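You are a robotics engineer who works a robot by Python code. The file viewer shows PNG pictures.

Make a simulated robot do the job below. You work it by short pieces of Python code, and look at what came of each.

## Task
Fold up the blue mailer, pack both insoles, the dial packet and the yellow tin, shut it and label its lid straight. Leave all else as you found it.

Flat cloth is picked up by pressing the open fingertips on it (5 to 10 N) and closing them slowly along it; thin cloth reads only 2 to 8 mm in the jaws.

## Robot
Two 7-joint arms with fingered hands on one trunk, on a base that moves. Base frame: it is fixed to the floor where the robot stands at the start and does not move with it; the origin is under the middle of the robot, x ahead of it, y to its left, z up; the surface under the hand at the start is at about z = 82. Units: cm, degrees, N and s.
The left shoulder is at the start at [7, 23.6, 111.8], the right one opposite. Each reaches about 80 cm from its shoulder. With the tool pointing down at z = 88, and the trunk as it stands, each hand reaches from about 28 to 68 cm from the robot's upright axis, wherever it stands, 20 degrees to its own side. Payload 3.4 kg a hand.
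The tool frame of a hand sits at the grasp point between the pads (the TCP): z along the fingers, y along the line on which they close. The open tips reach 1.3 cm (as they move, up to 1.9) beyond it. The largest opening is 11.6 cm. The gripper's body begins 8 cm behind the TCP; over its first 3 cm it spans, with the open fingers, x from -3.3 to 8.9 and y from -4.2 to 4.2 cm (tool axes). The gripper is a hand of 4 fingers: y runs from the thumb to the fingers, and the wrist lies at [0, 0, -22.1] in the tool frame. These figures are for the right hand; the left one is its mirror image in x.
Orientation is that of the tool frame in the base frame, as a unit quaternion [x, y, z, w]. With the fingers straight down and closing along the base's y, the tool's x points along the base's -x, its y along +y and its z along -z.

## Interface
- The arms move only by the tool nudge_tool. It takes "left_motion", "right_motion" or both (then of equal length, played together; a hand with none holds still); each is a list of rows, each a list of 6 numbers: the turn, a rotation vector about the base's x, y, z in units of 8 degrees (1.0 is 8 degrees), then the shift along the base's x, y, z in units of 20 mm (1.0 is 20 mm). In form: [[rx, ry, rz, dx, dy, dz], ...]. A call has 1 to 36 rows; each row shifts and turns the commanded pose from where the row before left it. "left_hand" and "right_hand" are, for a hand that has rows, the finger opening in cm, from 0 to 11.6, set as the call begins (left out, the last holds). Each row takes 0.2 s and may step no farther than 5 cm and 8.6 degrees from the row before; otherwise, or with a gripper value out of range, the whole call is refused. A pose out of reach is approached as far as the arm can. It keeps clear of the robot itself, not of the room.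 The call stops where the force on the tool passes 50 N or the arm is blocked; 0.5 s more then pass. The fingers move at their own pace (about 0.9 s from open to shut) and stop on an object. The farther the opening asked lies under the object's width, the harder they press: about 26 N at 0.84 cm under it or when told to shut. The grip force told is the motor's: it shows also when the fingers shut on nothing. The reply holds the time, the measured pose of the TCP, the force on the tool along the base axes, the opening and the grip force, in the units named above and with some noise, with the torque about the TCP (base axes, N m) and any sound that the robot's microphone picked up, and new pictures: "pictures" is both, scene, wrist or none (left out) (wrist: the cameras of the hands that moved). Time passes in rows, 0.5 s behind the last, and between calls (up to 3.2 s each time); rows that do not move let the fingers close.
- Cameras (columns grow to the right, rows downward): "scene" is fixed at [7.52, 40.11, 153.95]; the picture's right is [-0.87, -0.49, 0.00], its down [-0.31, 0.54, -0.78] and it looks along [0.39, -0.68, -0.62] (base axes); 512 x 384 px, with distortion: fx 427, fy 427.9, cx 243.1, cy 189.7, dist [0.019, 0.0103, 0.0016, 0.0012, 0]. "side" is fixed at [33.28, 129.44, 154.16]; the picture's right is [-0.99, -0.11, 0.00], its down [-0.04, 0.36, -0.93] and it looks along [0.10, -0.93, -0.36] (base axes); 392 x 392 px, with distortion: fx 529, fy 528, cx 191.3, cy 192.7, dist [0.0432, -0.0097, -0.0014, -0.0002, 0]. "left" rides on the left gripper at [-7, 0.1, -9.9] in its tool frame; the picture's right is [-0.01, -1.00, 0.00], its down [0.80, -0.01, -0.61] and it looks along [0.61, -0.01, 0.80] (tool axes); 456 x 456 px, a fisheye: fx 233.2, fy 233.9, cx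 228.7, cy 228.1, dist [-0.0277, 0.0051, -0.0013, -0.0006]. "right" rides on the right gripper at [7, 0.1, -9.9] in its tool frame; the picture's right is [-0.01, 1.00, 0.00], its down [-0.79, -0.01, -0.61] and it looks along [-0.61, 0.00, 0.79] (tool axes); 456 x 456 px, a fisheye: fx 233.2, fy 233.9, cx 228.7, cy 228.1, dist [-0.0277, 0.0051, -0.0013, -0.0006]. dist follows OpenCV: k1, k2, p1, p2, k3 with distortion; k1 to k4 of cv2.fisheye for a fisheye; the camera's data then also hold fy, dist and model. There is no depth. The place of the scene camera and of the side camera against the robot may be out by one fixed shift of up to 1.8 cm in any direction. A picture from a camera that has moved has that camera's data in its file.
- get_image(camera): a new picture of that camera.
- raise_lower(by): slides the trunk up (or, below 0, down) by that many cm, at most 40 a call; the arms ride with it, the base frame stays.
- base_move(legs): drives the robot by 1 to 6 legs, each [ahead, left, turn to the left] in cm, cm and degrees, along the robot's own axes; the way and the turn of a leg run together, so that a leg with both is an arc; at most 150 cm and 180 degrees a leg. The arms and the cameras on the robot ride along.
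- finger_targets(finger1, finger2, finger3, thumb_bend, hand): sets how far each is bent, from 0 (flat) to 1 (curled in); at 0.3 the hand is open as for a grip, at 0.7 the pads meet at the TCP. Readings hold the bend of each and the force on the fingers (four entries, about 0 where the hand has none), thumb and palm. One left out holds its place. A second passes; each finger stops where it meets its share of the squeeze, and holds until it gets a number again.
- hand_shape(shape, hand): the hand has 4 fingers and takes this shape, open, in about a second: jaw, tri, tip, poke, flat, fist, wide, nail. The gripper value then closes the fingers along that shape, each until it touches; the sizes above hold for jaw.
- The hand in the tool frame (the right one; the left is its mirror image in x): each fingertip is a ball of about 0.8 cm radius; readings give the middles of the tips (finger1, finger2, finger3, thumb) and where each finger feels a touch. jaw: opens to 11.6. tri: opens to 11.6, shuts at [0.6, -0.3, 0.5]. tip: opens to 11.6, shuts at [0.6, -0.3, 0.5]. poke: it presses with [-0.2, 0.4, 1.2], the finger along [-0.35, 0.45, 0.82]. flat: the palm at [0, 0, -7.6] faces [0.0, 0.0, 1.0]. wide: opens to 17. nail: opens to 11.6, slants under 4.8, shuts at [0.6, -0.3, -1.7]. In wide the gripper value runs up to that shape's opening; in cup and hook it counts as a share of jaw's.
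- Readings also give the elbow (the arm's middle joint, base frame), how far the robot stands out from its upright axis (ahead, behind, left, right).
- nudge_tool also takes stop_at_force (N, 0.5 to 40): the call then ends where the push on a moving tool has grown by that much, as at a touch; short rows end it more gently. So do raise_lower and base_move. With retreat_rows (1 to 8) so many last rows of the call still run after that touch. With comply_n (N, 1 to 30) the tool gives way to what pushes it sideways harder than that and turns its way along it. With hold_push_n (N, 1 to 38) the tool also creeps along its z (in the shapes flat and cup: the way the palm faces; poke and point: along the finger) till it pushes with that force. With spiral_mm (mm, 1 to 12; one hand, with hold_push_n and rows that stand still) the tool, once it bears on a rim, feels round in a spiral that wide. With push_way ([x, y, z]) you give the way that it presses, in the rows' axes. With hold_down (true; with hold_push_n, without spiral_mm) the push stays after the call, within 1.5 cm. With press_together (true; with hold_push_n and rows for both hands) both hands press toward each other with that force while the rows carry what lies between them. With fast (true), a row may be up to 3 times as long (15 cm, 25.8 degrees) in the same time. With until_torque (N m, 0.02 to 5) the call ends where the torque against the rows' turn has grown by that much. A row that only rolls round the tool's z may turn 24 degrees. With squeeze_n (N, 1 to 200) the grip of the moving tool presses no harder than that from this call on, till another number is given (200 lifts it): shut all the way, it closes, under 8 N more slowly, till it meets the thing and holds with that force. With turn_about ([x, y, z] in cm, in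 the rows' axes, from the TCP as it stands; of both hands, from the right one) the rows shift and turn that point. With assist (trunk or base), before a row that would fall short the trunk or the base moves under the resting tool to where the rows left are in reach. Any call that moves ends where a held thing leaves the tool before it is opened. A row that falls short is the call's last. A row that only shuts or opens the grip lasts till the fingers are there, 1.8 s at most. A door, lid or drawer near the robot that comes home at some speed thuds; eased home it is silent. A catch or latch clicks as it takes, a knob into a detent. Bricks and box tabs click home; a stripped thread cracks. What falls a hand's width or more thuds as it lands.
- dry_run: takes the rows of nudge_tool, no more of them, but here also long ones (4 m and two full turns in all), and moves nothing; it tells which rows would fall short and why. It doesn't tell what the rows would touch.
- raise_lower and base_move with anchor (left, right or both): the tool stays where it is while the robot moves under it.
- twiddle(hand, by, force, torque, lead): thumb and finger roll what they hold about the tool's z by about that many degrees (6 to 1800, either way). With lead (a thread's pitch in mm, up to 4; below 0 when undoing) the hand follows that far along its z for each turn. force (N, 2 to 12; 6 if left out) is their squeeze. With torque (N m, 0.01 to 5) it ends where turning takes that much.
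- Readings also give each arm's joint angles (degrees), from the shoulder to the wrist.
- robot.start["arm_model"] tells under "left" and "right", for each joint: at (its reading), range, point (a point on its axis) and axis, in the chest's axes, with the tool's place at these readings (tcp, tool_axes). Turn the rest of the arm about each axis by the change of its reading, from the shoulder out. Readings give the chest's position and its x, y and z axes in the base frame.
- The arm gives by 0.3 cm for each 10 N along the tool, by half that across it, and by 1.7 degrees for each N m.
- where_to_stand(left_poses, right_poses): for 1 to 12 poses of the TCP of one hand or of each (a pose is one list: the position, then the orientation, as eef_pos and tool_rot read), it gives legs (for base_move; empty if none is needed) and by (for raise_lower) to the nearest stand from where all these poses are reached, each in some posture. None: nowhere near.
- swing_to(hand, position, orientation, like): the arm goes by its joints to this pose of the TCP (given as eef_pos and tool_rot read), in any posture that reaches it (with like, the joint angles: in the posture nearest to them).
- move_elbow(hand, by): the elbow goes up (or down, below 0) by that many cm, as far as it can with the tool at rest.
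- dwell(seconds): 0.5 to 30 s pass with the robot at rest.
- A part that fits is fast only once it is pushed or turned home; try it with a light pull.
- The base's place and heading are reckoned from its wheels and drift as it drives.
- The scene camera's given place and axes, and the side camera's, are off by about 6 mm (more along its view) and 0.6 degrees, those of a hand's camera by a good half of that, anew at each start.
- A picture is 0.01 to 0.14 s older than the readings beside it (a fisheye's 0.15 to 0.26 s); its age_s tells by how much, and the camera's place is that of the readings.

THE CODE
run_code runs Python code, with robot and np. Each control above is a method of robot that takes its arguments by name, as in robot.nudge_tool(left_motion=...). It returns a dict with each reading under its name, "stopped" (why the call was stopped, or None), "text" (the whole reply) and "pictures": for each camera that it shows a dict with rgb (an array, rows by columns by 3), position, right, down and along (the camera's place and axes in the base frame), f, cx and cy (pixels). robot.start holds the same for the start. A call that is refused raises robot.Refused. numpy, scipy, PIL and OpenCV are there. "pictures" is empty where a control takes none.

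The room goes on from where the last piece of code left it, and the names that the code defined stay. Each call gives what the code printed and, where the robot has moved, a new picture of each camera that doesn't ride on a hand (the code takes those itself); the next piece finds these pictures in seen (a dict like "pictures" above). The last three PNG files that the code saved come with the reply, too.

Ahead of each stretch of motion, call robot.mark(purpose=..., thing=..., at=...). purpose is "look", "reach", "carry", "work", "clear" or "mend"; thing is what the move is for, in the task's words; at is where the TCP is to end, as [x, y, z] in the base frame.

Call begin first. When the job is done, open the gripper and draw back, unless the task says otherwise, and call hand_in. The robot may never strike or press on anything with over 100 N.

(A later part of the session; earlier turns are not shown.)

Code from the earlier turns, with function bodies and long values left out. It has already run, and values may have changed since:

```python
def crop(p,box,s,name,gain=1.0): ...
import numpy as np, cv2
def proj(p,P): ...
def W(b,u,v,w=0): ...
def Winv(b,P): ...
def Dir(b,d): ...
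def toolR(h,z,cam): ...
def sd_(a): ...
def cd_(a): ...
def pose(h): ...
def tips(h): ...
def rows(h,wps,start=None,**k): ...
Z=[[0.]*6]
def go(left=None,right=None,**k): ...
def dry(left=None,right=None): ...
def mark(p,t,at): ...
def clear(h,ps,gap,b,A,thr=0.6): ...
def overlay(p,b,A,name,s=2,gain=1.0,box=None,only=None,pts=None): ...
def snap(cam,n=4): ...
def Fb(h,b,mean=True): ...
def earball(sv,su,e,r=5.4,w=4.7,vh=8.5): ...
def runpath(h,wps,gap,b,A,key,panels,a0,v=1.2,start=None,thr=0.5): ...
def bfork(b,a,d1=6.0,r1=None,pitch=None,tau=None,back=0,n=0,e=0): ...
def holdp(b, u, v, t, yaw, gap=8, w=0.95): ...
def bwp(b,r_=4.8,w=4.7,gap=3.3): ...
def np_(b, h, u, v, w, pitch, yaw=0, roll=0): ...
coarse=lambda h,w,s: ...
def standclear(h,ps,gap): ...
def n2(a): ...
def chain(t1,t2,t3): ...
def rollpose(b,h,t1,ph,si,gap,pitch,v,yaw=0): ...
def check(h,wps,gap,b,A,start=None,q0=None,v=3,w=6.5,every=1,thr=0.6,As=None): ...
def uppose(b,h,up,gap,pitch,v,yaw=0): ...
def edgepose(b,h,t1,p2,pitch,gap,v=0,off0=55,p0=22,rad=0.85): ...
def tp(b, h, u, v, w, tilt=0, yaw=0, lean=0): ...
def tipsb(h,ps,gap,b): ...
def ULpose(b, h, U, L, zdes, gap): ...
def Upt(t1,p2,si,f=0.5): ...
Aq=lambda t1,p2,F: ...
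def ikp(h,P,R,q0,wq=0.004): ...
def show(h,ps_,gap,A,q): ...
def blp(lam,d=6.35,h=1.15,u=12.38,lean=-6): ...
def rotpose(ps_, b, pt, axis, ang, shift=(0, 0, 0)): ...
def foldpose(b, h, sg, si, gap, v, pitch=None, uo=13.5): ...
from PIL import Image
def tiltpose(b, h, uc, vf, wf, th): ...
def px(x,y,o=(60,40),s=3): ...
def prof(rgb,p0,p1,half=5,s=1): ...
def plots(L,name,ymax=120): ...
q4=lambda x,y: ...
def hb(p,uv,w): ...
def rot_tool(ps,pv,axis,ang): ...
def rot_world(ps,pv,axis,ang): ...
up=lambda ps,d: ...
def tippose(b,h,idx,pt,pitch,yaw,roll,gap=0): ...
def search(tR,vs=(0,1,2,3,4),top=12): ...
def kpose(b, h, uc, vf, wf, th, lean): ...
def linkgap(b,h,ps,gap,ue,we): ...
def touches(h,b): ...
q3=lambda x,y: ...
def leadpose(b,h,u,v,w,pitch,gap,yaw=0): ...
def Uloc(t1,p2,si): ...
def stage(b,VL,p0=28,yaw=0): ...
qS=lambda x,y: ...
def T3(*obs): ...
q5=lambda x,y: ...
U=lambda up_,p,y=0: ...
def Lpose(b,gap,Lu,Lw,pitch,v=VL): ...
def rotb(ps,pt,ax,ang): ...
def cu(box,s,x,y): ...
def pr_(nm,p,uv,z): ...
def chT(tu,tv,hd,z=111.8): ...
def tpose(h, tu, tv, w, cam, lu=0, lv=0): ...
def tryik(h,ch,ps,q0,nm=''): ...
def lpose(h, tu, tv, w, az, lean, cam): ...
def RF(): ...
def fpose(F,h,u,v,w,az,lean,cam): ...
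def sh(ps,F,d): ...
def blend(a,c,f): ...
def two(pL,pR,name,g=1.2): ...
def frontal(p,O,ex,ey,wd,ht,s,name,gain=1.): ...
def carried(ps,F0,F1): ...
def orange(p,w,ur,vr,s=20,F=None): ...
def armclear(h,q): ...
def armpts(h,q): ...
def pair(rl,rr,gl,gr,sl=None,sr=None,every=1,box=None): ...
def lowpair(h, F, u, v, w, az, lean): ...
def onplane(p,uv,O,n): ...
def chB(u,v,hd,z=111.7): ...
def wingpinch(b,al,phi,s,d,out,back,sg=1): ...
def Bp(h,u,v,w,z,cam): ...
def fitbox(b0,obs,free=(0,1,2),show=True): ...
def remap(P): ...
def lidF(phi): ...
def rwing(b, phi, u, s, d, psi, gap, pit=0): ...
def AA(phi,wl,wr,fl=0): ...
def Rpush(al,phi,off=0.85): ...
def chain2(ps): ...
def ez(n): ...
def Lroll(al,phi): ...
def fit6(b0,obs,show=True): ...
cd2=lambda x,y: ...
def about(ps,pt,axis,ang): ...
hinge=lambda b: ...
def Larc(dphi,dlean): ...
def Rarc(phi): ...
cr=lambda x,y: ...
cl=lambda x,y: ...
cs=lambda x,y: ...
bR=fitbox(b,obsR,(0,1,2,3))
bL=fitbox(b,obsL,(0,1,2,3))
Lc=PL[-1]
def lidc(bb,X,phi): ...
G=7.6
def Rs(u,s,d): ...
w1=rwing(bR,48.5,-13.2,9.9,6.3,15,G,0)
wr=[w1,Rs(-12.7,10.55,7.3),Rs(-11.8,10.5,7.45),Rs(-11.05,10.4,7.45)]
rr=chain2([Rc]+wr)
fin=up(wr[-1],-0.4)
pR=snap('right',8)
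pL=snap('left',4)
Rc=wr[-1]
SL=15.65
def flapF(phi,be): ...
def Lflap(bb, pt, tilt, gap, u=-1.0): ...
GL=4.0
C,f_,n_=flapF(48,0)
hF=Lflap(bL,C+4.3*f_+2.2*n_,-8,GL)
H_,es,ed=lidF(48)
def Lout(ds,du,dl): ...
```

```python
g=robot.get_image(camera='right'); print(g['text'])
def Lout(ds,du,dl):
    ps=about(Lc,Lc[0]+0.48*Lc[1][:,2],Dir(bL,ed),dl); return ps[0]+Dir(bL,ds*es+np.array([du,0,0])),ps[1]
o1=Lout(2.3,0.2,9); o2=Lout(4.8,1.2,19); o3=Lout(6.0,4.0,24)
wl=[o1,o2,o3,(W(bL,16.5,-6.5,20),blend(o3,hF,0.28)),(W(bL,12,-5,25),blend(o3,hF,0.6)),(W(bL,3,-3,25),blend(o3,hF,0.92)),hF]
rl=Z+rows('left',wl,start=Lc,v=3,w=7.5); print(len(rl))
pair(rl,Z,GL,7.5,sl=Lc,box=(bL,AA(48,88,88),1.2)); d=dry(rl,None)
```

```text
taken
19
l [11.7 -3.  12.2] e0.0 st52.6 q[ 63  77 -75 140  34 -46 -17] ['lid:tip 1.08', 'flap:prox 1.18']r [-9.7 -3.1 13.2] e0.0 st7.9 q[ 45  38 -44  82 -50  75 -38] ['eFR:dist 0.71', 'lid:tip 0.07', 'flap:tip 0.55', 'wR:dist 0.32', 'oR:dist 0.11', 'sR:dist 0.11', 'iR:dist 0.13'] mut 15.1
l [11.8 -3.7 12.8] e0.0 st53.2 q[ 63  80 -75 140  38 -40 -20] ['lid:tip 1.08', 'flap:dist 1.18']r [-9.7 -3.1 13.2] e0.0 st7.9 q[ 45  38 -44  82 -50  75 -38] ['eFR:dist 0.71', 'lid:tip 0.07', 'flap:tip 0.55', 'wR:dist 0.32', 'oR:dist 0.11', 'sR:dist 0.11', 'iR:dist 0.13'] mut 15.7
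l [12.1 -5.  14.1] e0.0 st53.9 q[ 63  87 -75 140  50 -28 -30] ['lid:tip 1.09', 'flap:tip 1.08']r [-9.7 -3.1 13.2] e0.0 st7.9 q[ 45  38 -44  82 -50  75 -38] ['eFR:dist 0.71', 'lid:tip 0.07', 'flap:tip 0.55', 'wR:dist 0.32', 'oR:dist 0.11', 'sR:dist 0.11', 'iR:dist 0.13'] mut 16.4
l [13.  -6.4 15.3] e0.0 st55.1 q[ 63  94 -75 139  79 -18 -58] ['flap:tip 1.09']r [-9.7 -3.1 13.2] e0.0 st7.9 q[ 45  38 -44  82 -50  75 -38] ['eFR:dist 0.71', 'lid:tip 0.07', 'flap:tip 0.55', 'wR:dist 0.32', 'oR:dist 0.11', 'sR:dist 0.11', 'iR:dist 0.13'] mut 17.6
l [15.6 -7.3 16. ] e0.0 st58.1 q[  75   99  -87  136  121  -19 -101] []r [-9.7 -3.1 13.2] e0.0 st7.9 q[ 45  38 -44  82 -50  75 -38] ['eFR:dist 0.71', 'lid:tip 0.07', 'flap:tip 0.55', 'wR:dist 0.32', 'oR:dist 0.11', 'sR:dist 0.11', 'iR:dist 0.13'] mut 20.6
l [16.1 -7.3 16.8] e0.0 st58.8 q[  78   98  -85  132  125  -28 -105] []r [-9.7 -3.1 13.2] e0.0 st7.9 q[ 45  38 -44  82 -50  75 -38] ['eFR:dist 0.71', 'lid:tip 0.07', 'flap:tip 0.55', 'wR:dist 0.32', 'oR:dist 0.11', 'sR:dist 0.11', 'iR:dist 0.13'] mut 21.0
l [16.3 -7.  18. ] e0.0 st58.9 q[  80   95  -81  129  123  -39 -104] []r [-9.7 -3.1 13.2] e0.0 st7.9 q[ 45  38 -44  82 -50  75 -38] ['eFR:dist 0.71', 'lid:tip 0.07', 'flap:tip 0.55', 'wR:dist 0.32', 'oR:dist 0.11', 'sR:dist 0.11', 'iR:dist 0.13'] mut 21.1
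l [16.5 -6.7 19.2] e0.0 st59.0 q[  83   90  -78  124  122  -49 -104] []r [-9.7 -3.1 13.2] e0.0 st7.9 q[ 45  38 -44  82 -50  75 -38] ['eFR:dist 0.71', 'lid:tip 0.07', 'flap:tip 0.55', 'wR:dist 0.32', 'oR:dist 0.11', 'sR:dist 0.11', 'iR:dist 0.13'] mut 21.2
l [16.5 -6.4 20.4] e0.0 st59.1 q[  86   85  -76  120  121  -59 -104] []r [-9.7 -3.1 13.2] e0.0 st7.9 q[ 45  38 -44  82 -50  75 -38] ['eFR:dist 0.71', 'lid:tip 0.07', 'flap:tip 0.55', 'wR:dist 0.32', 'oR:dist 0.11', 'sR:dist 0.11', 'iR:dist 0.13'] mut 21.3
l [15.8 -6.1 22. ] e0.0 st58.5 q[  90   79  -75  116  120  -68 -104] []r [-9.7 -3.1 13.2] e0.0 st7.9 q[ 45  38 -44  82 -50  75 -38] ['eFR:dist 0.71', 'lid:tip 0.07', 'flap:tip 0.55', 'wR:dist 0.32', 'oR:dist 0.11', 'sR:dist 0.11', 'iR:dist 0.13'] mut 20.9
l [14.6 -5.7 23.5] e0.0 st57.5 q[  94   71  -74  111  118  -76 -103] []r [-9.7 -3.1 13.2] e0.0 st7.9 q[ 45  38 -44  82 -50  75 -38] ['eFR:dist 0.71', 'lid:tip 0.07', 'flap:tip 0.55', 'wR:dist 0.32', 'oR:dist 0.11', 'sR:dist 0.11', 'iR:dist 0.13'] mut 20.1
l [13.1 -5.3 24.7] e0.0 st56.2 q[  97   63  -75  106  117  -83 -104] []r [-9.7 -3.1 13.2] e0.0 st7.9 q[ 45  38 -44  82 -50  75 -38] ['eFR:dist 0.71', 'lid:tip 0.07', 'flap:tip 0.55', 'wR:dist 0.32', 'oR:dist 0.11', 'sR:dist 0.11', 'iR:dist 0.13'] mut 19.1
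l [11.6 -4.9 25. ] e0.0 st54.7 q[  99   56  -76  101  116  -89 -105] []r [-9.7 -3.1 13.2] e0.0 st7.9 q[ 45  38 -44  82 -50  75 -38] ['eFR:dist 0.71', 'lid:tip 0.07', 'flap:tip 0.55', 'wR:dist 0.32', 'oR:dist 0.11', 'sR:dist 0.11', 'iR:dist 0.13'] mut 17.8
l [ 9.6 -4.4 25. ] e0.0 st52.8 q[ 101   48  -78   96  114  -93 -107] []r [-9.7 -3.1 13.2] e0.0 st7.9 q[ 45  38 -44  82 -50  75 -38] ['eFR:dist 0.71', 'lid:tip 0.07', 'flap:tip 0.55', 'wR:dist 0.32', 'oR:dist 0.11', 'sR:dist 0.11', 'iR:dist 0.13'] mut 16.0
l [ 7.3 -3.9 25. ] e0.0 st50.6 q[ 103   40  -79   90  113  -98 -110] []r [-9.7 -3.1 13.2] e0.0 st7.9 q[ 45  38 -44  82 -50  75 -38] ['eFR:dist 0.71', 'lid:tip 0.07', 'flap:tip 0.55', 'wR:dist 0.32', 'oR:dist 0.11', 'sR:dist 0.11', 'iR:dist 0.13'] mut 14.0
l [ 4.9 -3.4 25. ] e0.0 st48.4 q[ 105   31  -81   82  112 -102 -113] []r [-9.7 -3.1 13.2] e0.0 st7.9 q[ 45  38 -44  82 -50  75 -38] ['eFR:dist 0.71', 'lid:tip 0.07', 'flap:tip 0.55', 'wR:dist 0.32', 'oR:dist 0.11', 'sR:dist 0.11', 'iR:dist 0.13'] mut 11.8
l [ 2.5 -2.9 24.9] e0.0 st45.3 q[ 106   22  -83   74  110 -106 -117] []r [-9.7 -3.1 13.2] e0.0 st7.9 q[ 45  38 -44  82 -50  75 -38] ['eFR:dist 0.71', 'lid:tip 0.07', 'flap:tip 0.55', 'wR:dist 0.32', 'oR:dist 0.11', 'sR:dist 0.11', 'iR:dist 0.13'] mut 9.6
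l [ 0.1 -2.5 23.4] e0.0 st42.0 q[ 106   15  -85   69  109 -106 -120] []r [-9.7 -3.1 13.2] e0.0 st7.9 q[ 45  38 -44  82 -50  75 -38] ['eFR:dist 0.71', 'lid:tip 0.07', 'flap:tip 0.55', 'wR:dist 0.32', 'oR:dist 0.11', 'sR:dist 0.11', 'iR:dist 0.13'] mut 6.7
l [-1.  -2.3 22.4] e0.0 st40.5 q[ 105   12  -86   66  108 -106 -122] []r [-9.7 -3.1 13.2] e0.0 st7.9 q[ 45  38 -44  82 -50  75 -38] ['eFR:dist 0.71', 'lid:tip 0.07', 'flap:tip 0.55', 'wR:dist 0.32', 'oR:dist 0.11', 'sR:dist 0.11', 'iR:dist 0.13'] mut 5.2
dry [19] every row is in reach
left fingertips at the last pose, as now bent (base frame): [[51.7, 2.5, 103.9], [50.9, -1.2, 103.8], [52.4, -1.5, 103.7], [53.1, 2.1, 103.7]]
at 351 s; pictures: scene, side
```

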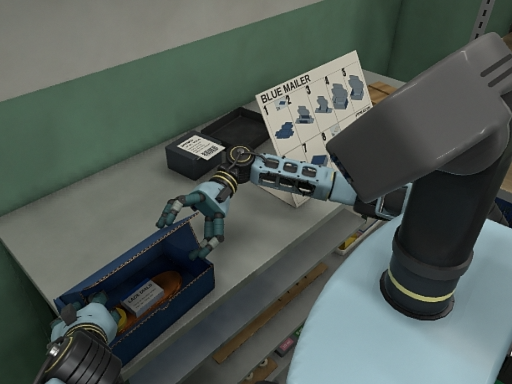

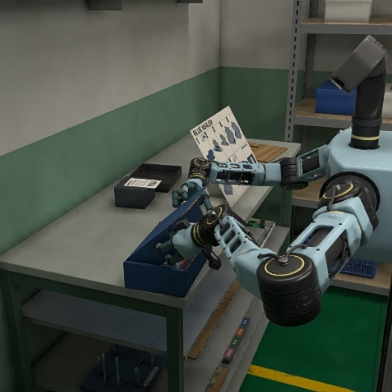

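```python
import inspect
pS=snap('scene'); pD=snap('side'); pL=snap('left'); pR=snap('right')
two(pL,pR,'hands.png',1.2)
I=Image.new('RGB',(1024+784,784))
I.paste(Image.fromarray(pS['rgb'].astype(np.uint8)).resize((1024,768),Image.LANCZOS),(0,0))
I.paste(Image.fromarray(pD['rgb'].astype(np.uint8)).resize((784,784),Image.LANCZOS),(1024,0))
I.save('fixed.png')
print(pose('left'),pose('right'))
print(np.array(rl).round(2))
print(Lc, hF)
print(Winv(bR,tips('right')).round(2))
print(Winv(bL,tips('left')).round(2))
```

```text
(array([53.95, 13.13, 94.09]), array([[ 0.60149883, -0.4624933 ,  0.65138246],
       [-0.09983124, -0.85250058, -0.51310475],
       [ 0.79261143,  0.24360359, -0.55894938]])) (array([49.58, -8.02, 95.01]), array([[ 0.74680288, -0.66417591,  0.03399722],
       [-0.1555136 , -0.12470049,  0.97993128],
       [-0.64660728, -0.73710254, -0.19641507]]))
[[ 0.    0.    0.    0.    0.    0.  ]
 [-0.3   0.06 -0.34 -0.34  0.09  0.32]
 [-0.6   0.13 -0.69 -0.65  0.32  0.63]
 [-0.6   0.13 -0.69 -0.58  0.55  0.61]
 [-0.37  0.08 -0.42 -0.14  1.38  0.33]
 [ 0.48 -0.   -0.66  0.05  0.24  0.45]
 [ 0.65 -0.03 -0.65  0.16  0.07  0.56]
 [ 0.65 -0.03 -0.65  0.17  0.04  0.62]
 [ 0.65 -0.03 -0.65  0.11 -0.01  0.6 ]
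 [ 0.65 -0.03 -0.65  0.09 -0.34  0.78]
 [ 0.65 -0.03 -0.65  0.08 -0.64  0.78]
 [ 0.65 -0.03 -0.65  0.05 -0.77  0.57]
 [ 0.65 -0.03 -0.65  0.03 -0.79  0.16]
 [ 0.65 -0.03 -0.65  0.02 -1.03  0.  ]
 [ 0.65 -0.03 -0.65  0.02 -1.18  0.  ]
 [ 0.65 -0.03 -0.65  0.01 -1.22  0.  ]
 [ 0.62 -0.03 -0.63  0.   -1.22 -0.03]
 [ 0.4  -0.02 -0.4  -0.03 -1.24 -0.78]
 [ 0.18 -0.01 -0.18 -0.02 -0.56 -0.49]]
(array([54.12196115, 12.95471572, 94.00038695]), array([[ 0.60015162, -0.46357092,  0.65185891],
       [-0.09983196, -0.8519775 , -0.51397269],
       [ 0.79363191,  0.24338519, -0.55759487]])) (array([ 52.18050048,   0.35826945, 104.2271247 ]), array([[-2.05331334e-01, -9.69167949e-01, -1.36207673e-01],
       [-9.78692517e-01,  2.03333064e-01,  2.85765985e-02],
       [ 3.46660217e-18,  1.39173101e-01, -9.90268069e-01]]))
[[-10.97  -4.48   8.14]
 [-10.97  -7.43  10.57]
 [ -8.71  -1.56  17.46]
 [ -8.75   1.09  15.05]]
[[10.93 -4.26 10.76]
 [11.05 -1.87 13.64]
 [12.38 -1.47 13.45]
 [12.32 -3.77 10.5 ]]
at 351 s; pictures: hands.png, fixed.png
```

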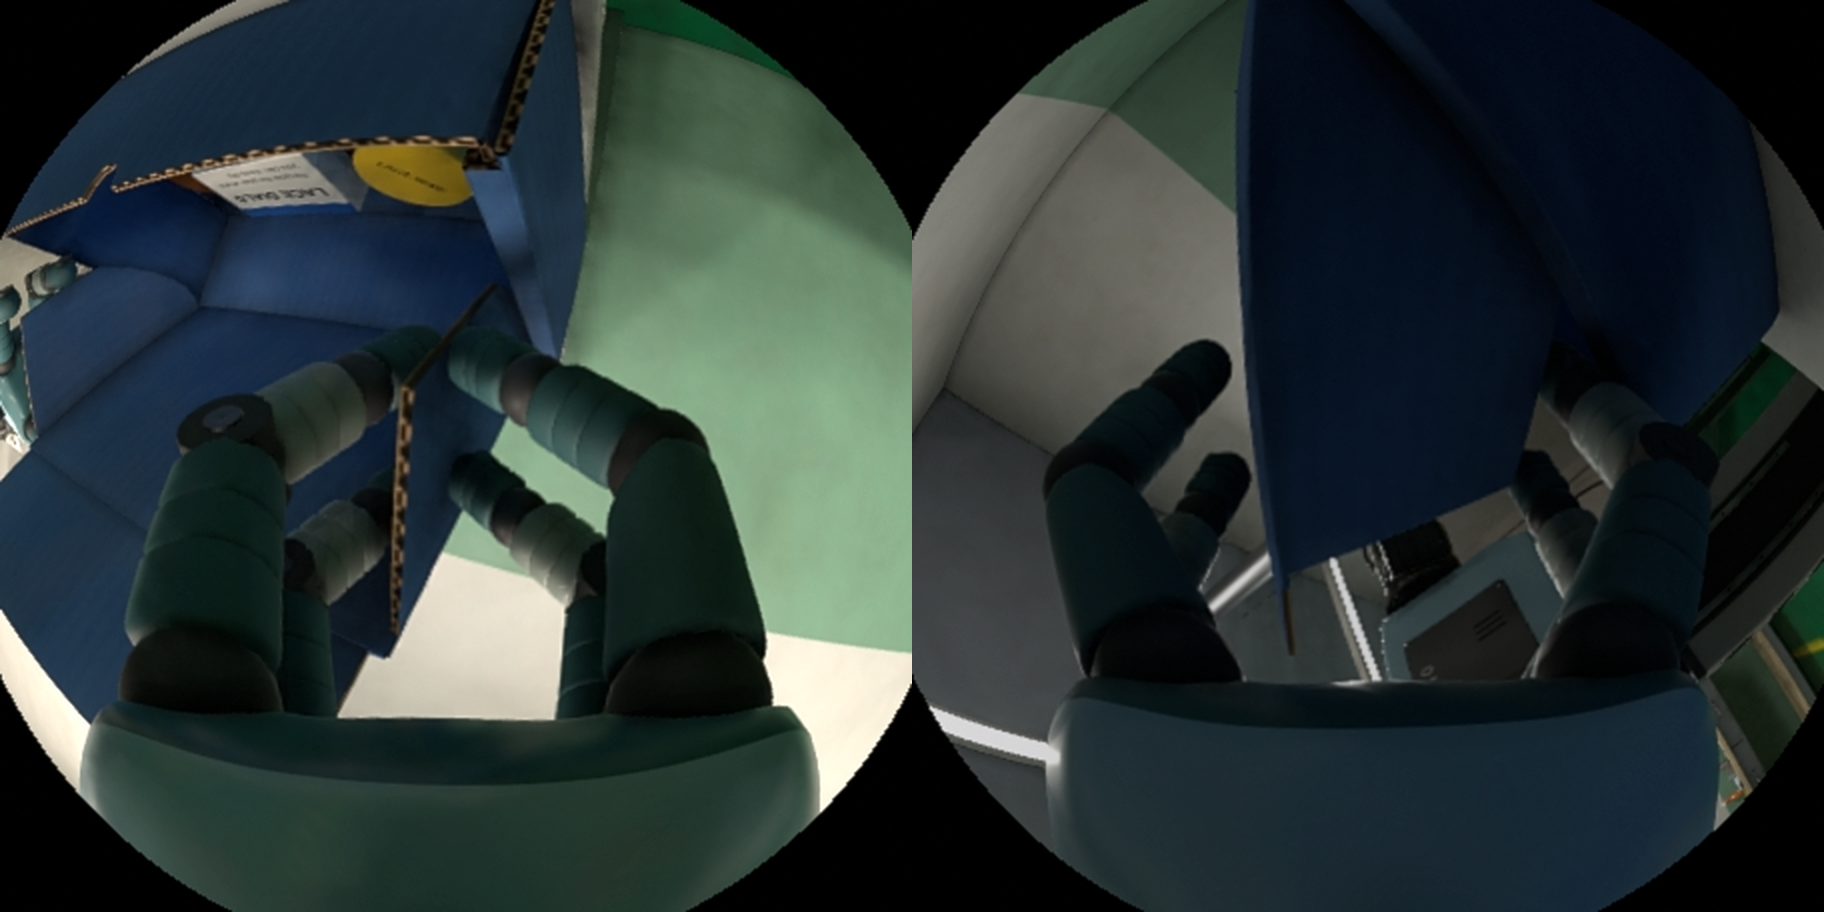

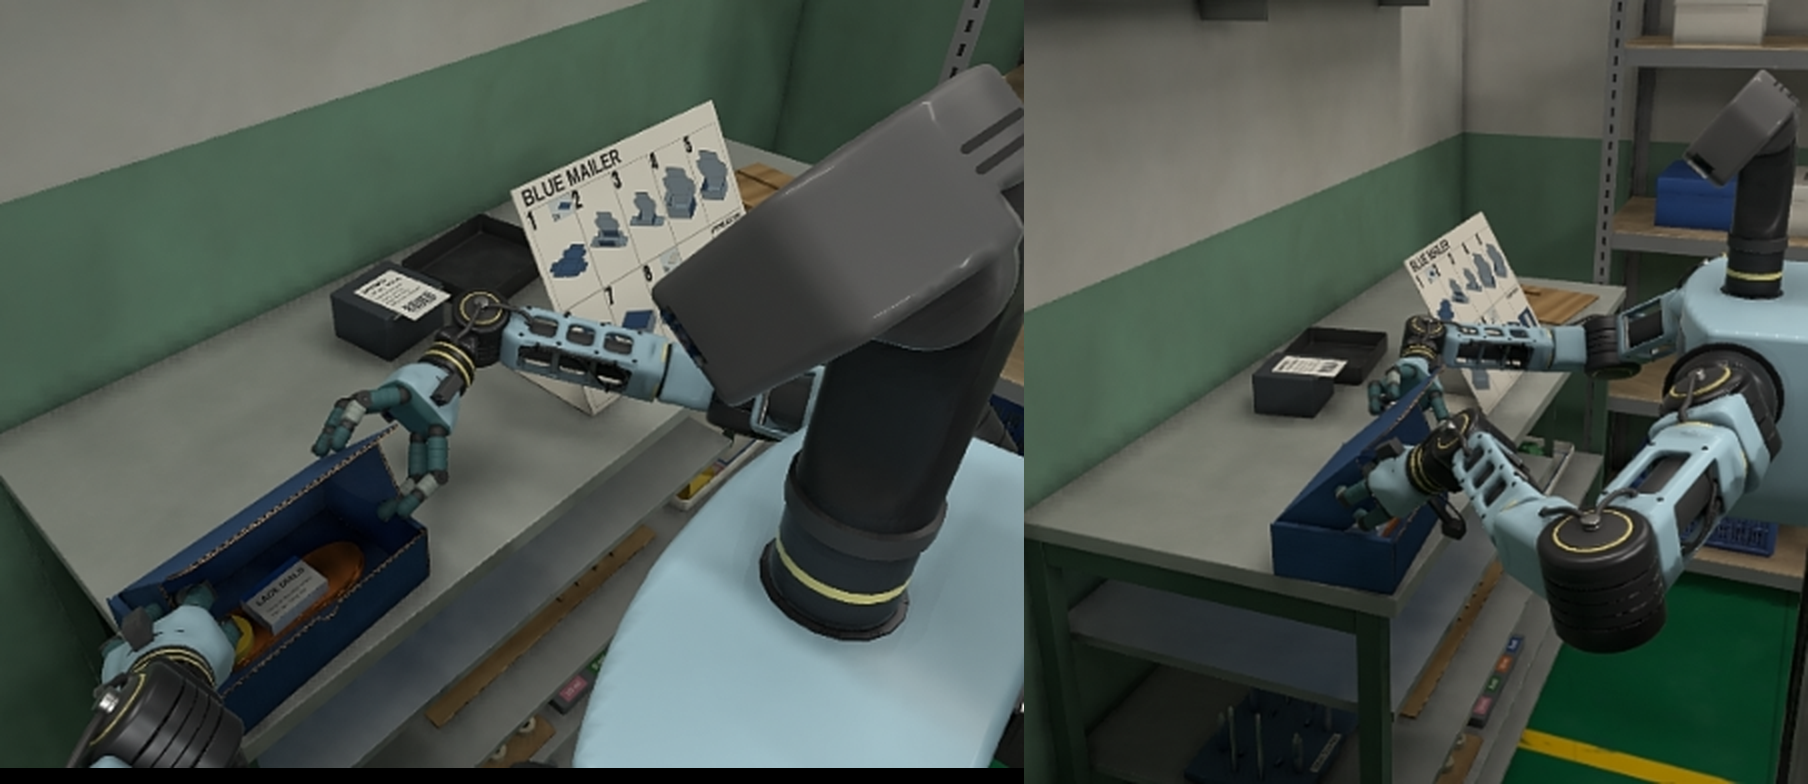

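```python
mark('reach','lid flap of the blue mailer',hF[0])
r=go(rl,None,left_hand=4.0)
print(r['stopped']); print(r['text'])
pS=snap('scene'); pD=snap('side'); pL=snap('left'); pR=snap('right')
two(pL,pR,'hands.png',1.3)
print(Winv(bR,tips('right')).round(2))
print(Winv(bL,tips('left')).round(2))
```

```text
t 357.5 stopped: None
  | left joints allow a turn about the tool's z of: [50.0, -310.0]
  | stops so far: 1
  left P [52.06, 0.45, 104.08] F [0.3, 0.2, 0.1] T [0.01, 0.01, 0.0] gap 4.02 grip 0.0 ff [0.0, 0.1, 0.0, 0.1, 0.0, 0.0] q [105.0, 12.8, -85.3, 67.7, 107.9, -106.8, -120.9]
  right P [49.54, -8.01, 95.08] F [0.9, 0.9, 6.4] T [0.08, 0.07, -0.05] gap 7.39 grip 0.1 ff [5.8, 0.1, 1.1, 0.0, 0.0, 0.0] q [45.2, 38.5, -44.7, 83.5, -49.1, 73.7, -37.5]
    right_touch [[2.39, 5.39, -0.59], None, [-1.93, -3.95, 0.64], None]
None
clock: 357.5
left_eef_pos: [52.06, 0.45, 104.08]
left_tool_rot: [-0.628, 0.775, 0.055, -0.045]
left_force: [0.3, 0.2, 0.1]
left_wrist_torque: [0.01, 0.01, 0.0]
left_finger_gap: 4.02
left_grasp_force: 0.0
left_shape: jaw
left_bend: [0.56, 0.56, 0.56, 0.56]
left_finger forces: [0.0, 0.1, 0.0, 0.1, 0.0, 0.0]
left_fingertips: [[-1.92, 2.74, 0.49], [1.98, 2.83, 0.47], [1.93, -2.82, 0.36], [-1.79, -2.83, 0.47]]
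left_joint angles: [105.0, 12.8, -85.3, 67.7, 107.9, -106.8, -120.9]
left_elbow: [41.78, 26.42, 118.95]
right_eef_pos: [49.54, -8.01, 95.08]
right_tool_rot: [0.718, -0.285, -0.214, -0.599]
right_force: [0.9, 0.9, 6.4]
right_still pressing with: 6
right_wrist_torque: [0.08, 0.07, -0.05]
right_finger_gap: 7.39
right_grasp_force: 0.1
right_shape: jaw
right_bend: [0.44, 0.43, 0.44, 0.45]
right_finger forces: [5.8, 0.1, 1.1, 0.0, 0.0, 0.0]
right_fingertips: [[1.92, 4.57, 0.35], [-1.9, 4.56, 0.45], [-1.89, -4.59, 0.47], [1.74, -4.53, 0.36]]
right_touch: [[2.39, 5.39, -0.59], -, [-1.93, -3.95, 0.64], -]
right_joint angles: [45.2, 38.5, -44.7, 83.5, -49.1, 73.7, -37.5]
right_elbow: [18.68, -36.0, 97.29]
left joints allow a turn about the tool's z of: [50.0, -310.0]
trunk travel left (down, up): [-62.4, 31.6]
robot x, y, heading: [3.54, 7.7, -12.5]
stands out: [58.5, 26.3, 33.5, 46.8]
chest position: [3.71, 7.48, 111.7]
chest axes: [[0.9761, -0.2172, -0.0027], [0.2172, 0.9761, 0.0004], [0.0026, -0.0009, 1.0]]
stops so far: 1
[[-11.06  -4.51   8.3 ]
 [-10.97  -7.43  10.76]
 [ -8.64  -1.69  17.5 ]
 [ -8.76   1.06  15.12]]
[[ 0.99 -5.18 22.17]
 [-2.91 -5.27 22.21]
 [-2.87  0.34 21.52]
 [ 0.85  0.34 21.4 ]]
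at 358 s; pictures: scene, side, hands.png
```

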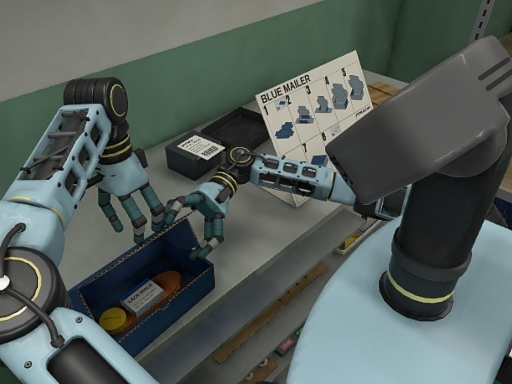

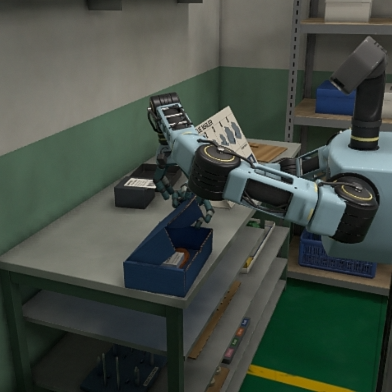

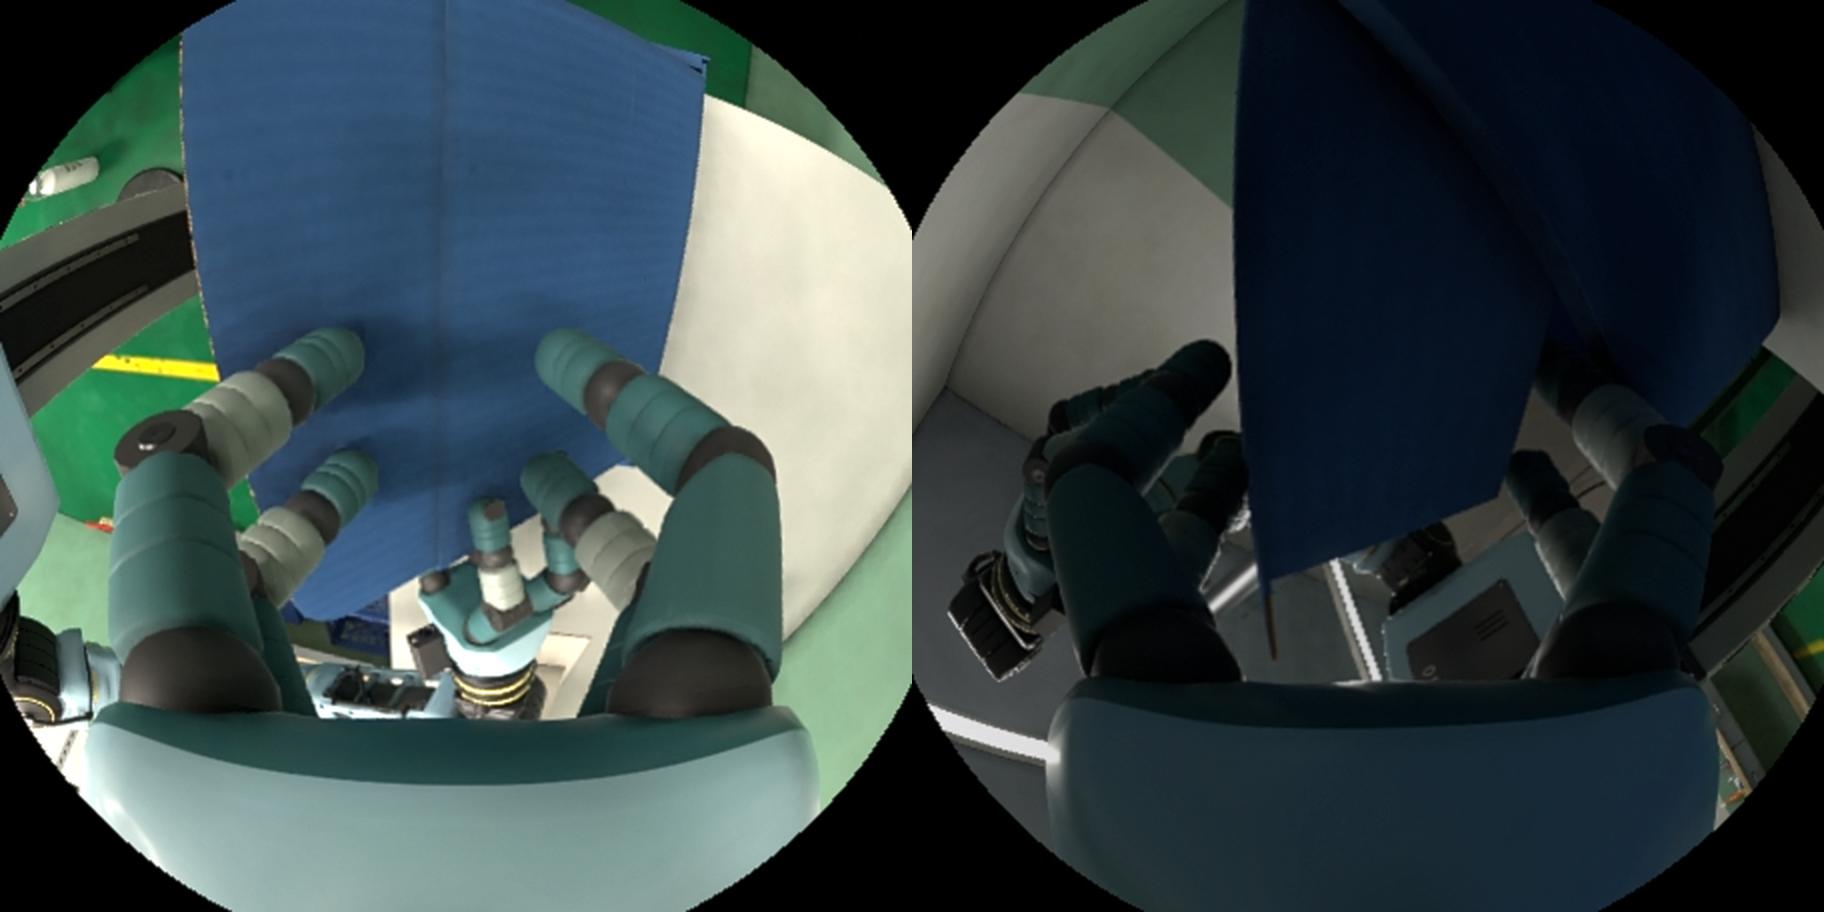

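```python
def lidpts(bb,phi,be):
    H_,es,ed=lidF(phi); C,f,n=flapF(phi,be)
    segs=[]
    for (a,c) in [(H_,H_),(C,C),(C+6.7*f,C+6.7*f)]:
        segs.append((W(bb,-11.1,a[1],a[2]),W(bb,11.1,c[1],c[2])))
    return segs
def drawsegs(p,segs,name,s=2,gain=1.3,cols=None):
    from PIL import ImageDraw
    I=Image.fromarray(np.clip(p['rgb'].astype(float)*gain,0,255).astype(np.uint8)).resize((p['rgb'].shape[1]*s,p['rgb'].shape[0]*s),Image.LANCZOS)
    D=ImageDraw.Draw(I)
    for k,(a,c) in enumerate(segs):
        for t in np.linspace(0,1,25):
            uv=np.array(proj(p,a+(c-a)*t)).ravel()[:2]
            x,y=(uv+0.5)*s
            D.ellipse([x-1.2,y-1.2,x+1.2,y+1.2],fill=(cols[k] if cols else (255,255,0)))
    if name: I.save(name)
    return I
segs=[];cols=[]
for phi,c in ((44,(255,0,0)),(48,(255,255,0)),(52,(0,255,0))):
    s_=lidpts(bL,phi,0); segs+=s_; cols+=[c]*3
drawsegs(pL,segs,'a.png',3,1.2,cols)
crop(pD,(100,170,240,310),7,'b.png') if False else None
I=Image.fromarray(np.clip(pD['rgb'].astype(float)*1.6,0,255).astype(np.uint8)).crop((100,170,240,310)).resize((980,980),Image.LANCZOS); I.save('b.png')
I=Image.fromarray(np.clip(pS['rgb'].astype(float)*1.6,0,255).astype(np.uint8)).crop((50,170,250,370)).resize((1000,1000),Image.LANCZOS); I.save('c.png')
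```

```text
at 358 s; pictures: a.png, b.png, c.png
```

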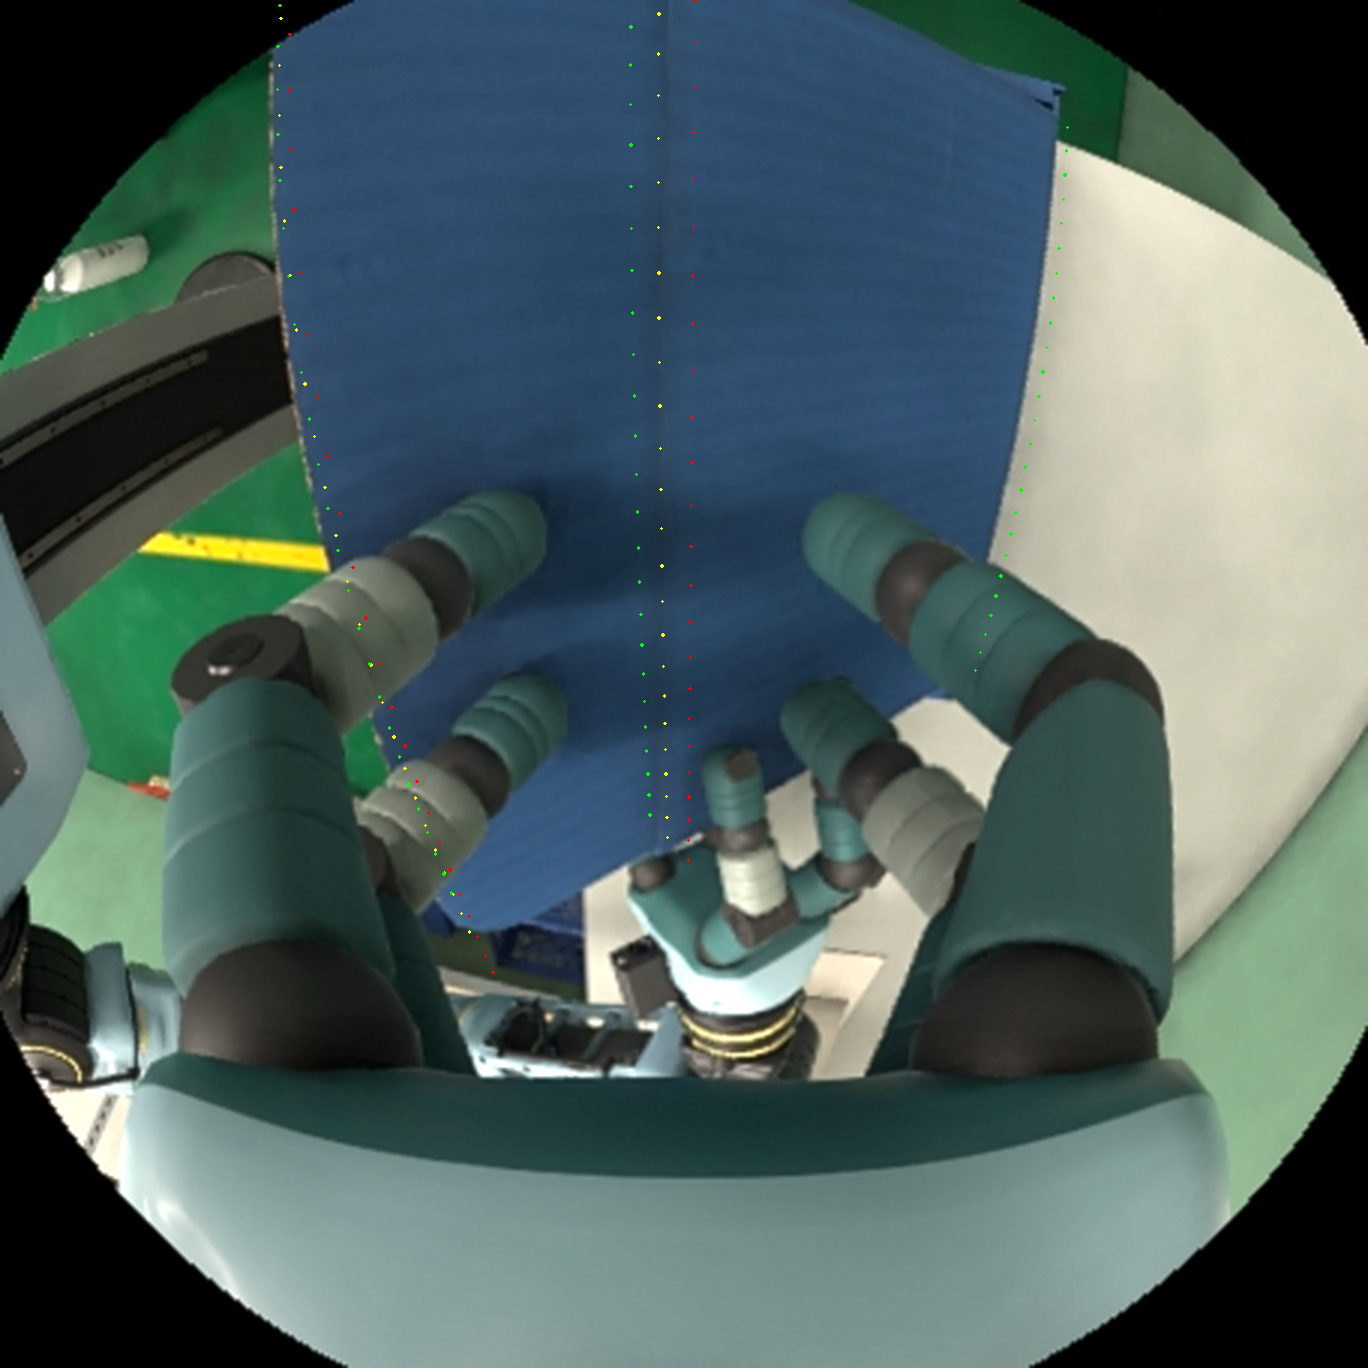

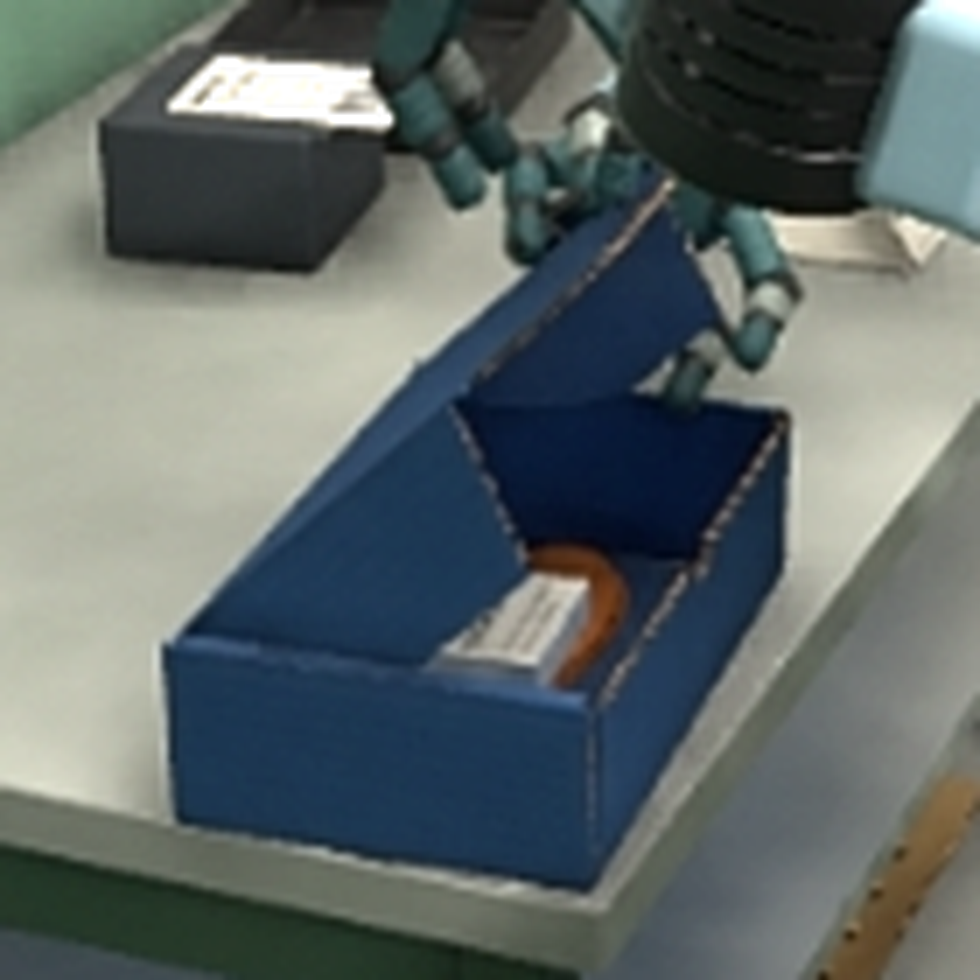

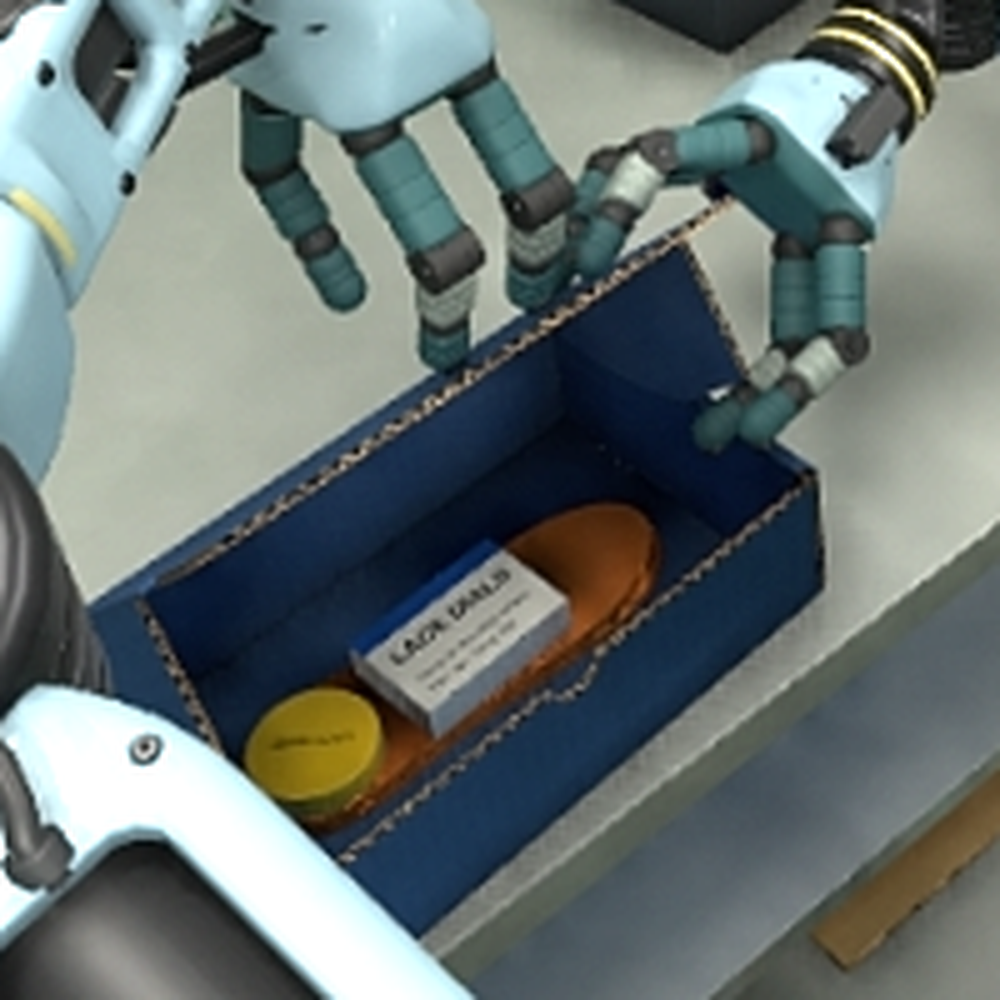

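```python
PH=51.5
def flappose(phi,be,tilt,L=3.6,gap=4.0,off=0.85):
    C,f,n=flapF(phi,be); return Lflap(bL,C+L*f+off*n,tilt,gap)
seq=[(47,0,-8),(49.5,0,-8),(PH,3,-8)]+[(PH,be,np.interp(be,[0,40,80,108],[-8,-4,9,17])) for be in (13,24,35,46,57,68,78,86)]
ps=[hF]+[flappose(*s) for s in seq]
for s,p_ in zip(seq,ps[1:]):
    T=np.array([p_[0]+p_[1]@np.array([0,sg*2.8,0.48]) for sg in (1,-1)])
    print(s,Winv(bL,T).round(2).tolist(),lidc(bL,T[1],s[0]).round(2))
rl=chain2(ps); print(np.array(rl).round(2))
S=pair(rl,None,4.0,7.4,sl=hF) if False else pair(rl,[Z]*len(rl) if np.ndim(Z)==1 else Z*len(rl),4.0,7.4,sl=hF)
print(dry(rl,None))
```

```text
(47, 0, -8) [[-1.0, -5.25, 21.1], [-1.0, 0.3, 20.32]] [-1.   14.66 -4.06]
(49.5, 0, -8) [[-1.0, -5.84, 20.5], [-1.0, -0.29, 19.72]] [-1.   14.53 -3.86]
(51.5, 3, -8) [[-1.0, -6.44, 19.87], [-1.0, -0.89, 19.1]] [-1.   14.46 -3.5 ]
(51.5, 13, np.float64(-6.7)) [[-1.0, -6.88, 19.41], [-1.0, -1.32, 18.76]] [-1.   14.59 -2.97]
(51.5, 24, np.float64(-5.6)) [[-1.0, -7.27, 18.82], [-1.0, -1.7, 18.27]] [-1.   14.58 -2.35]
(51.5, 35, np.float64(-4.5)) [[-1.0, -7.54, 18.16], [-1.0, -1.96, 17.72]] [-1.   14.44 -1.76]
(51.5, 46, np.float64(-2.05)) [[-1.0, -7.68, 17.47], [-1.0, -2.08, 17.26]] [-1.   14.26 -1.33]
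(51.5, 57, np.float64(1.5250000000000004)) [[-1.0, -7.68, 16.76], [-1.0, -2.08, 16.91]] [-1.   14.04 -1.05]
(51.5, 68, np.float64(5.1)) [[-1.0, -7.55, 16.06], [-1.0, -1.97, 16.56]] [-1.   13.73 -0.84]
(51.5, 78, np.float64(8.35)) [[-1.0, -7.32, 15.46], [-1.0, -1.78, 16.27]] [-1.   13.4  -0.74]
(51.5, 86, np.float64(10.714285714285714)) [[-1.0, -7.06, 15.01], [-1.0, -1.55, 16.05]] [-1.   13.09 -0.71]
[[ 0.    0.    0.   -0.07  0.01 -0.62]
 [ 0.    0.    0.   -0.29  0.06 -0.3 ]
 [ 0.    0.    0.   -0.29  0.06 -0.31]
 [-0.03 -0.16 -0.   -0.22  0.05 -0.2 ]
 [-0.03 -0.13  0.   -0.19  0.04 -0.27]
 [-0.03 -0.13  0.   -0.13  0.03 -0.3 ]
 [-0.06 -0.3  -0.   -0.07  0.02 -0.29]
 [-0.09 -0.44 -0.   -0.02  0.   -0.27]
 [-0.09 -0.44  0.    0.04 -0.01 -0.26]
 [-0.08 -0.4   0.    0.09 -0.02 -0.22]
 [-0.06 -0.29 -0.    0.11 -0.02 -0.17]]
l [-14.7   8.2  21. ] e0.0 st40.3 q[ 104   13  -86   68  107 -106 -121] r [-23.5   8.3  13.1] e0.0 st7.8 q[ 45  38 -45  83 -49  74 -38]  mut 4.6
l [-14.8   7.6  20.4] e0.0 st40.3 q[ 103   14  -86   71  107 -105 -119] r [-23.5   8.3  13.1] e0.0 st7.8 q[ 45  38 -45  83 -49  74 -38]  mut 4.2
l [-14.8   7.   19.8] e0.0 st40.3 q[ 103   15  -86   73  107 -104 -118] r [-23.5   8.3  13.1] e0.0 st7.8 q[ 45  38 -45  83 -49  74 -38]  mut 3.9
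l [-14.9   6.6  19.4] e0.0 st40.4 q[ 103   16  -86   77  106 -103 -116] r [-23.5   8.3  13.1] e0.0 st7.8 q[ 45  38 -45  83 -49  74 -38]  mut 3.8
l [-14.9   6.2  18.8] e0.0 st40.4 q[ 102   17  -87   80  106 -101 -115] r [-23.5   8.3  13.1] e0.0 st7.8 q[ 45  38 -45  83 -49  74 -38]  mut 3.7
l [-14.9   5.9  18.2] e0.0 st40.4 q[ 102   18  -87   82  105 -100 -114] r [-23.5   8.3  13.1] e0.0 st7.8 q[ 45  38 -45  83 -49  74 -38]  mut 3.6
l [-14.9   5.8  17.7] e0.0 st40.4 q[ 102   20  -87   86  103  -98 -112] r [-23.5   8.3  13.1] e0.0 st7.8 q[ 45  38 -45  83 -49  74 -38]  mut 3.6
l [-14.9   5.7  17.1] e0.0 st40.5 q[ 102   21  -88   90  100  -96 -110] r [-23.5   8.3  13.1] e0.0 st7.8 q[ 45  38 -45  83 -49  74 -38]  mut 3.6
l [-14.9   5.8  16.6] e0.0 st40.5 q[ 102   22  -89   94   97  -94 -107] r [-23.5   8.3  13.1] e0.0 st7.8 q[ 45  38 -45  83 -49  74 -38]  mut 3.6
l [-14.9   6.   16.1] e0.0 st40.5 q[ 102   23  -90   97   94  -92 -106] r [-23.5   8.3  13.1] e0.0 st7.8 q[ 45  38 -45  83 -49  74 -38]  mut 3.6
l [-14.9   6.2  15.8] e0.0 st40.5 q[ 103   24  -90   99   92  -90 -104] r [-23.5   8.3  13.1] e0.0 st7.8 q[ 45  38 -45  83 -49  74 -38]  mut 3.6
dry [11] every row is in reach
left fingertips at the last pose, as now bent (base frame): [[47.8, 3.3, 96.8], [47.1, -0.4, 96.8], [52.4, -1.6, 97.9], [53.2, 2.1, 97.8]]
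{'stopped': None, 'text': 'every row is in reach\nleft fingertips at the last pose, as now bent (base frame): [[47.8, 3.3, 96.8], [47.1, -0.4, 96.8], [52.4, -1.6, 97.9], [53.2, 2.1, 97.8]]', 'every row is in reach': '', 'left fingertips at the last pose, as now bent (base frame)': [[47.8, 3.3, 96.8], [47.1, -0.4, 96.8], [52.4, -1.6, 97.9], [53.2, 2.1, 97.8]], 'pictures': {}}
at 358 s; pictures: scene, side
```

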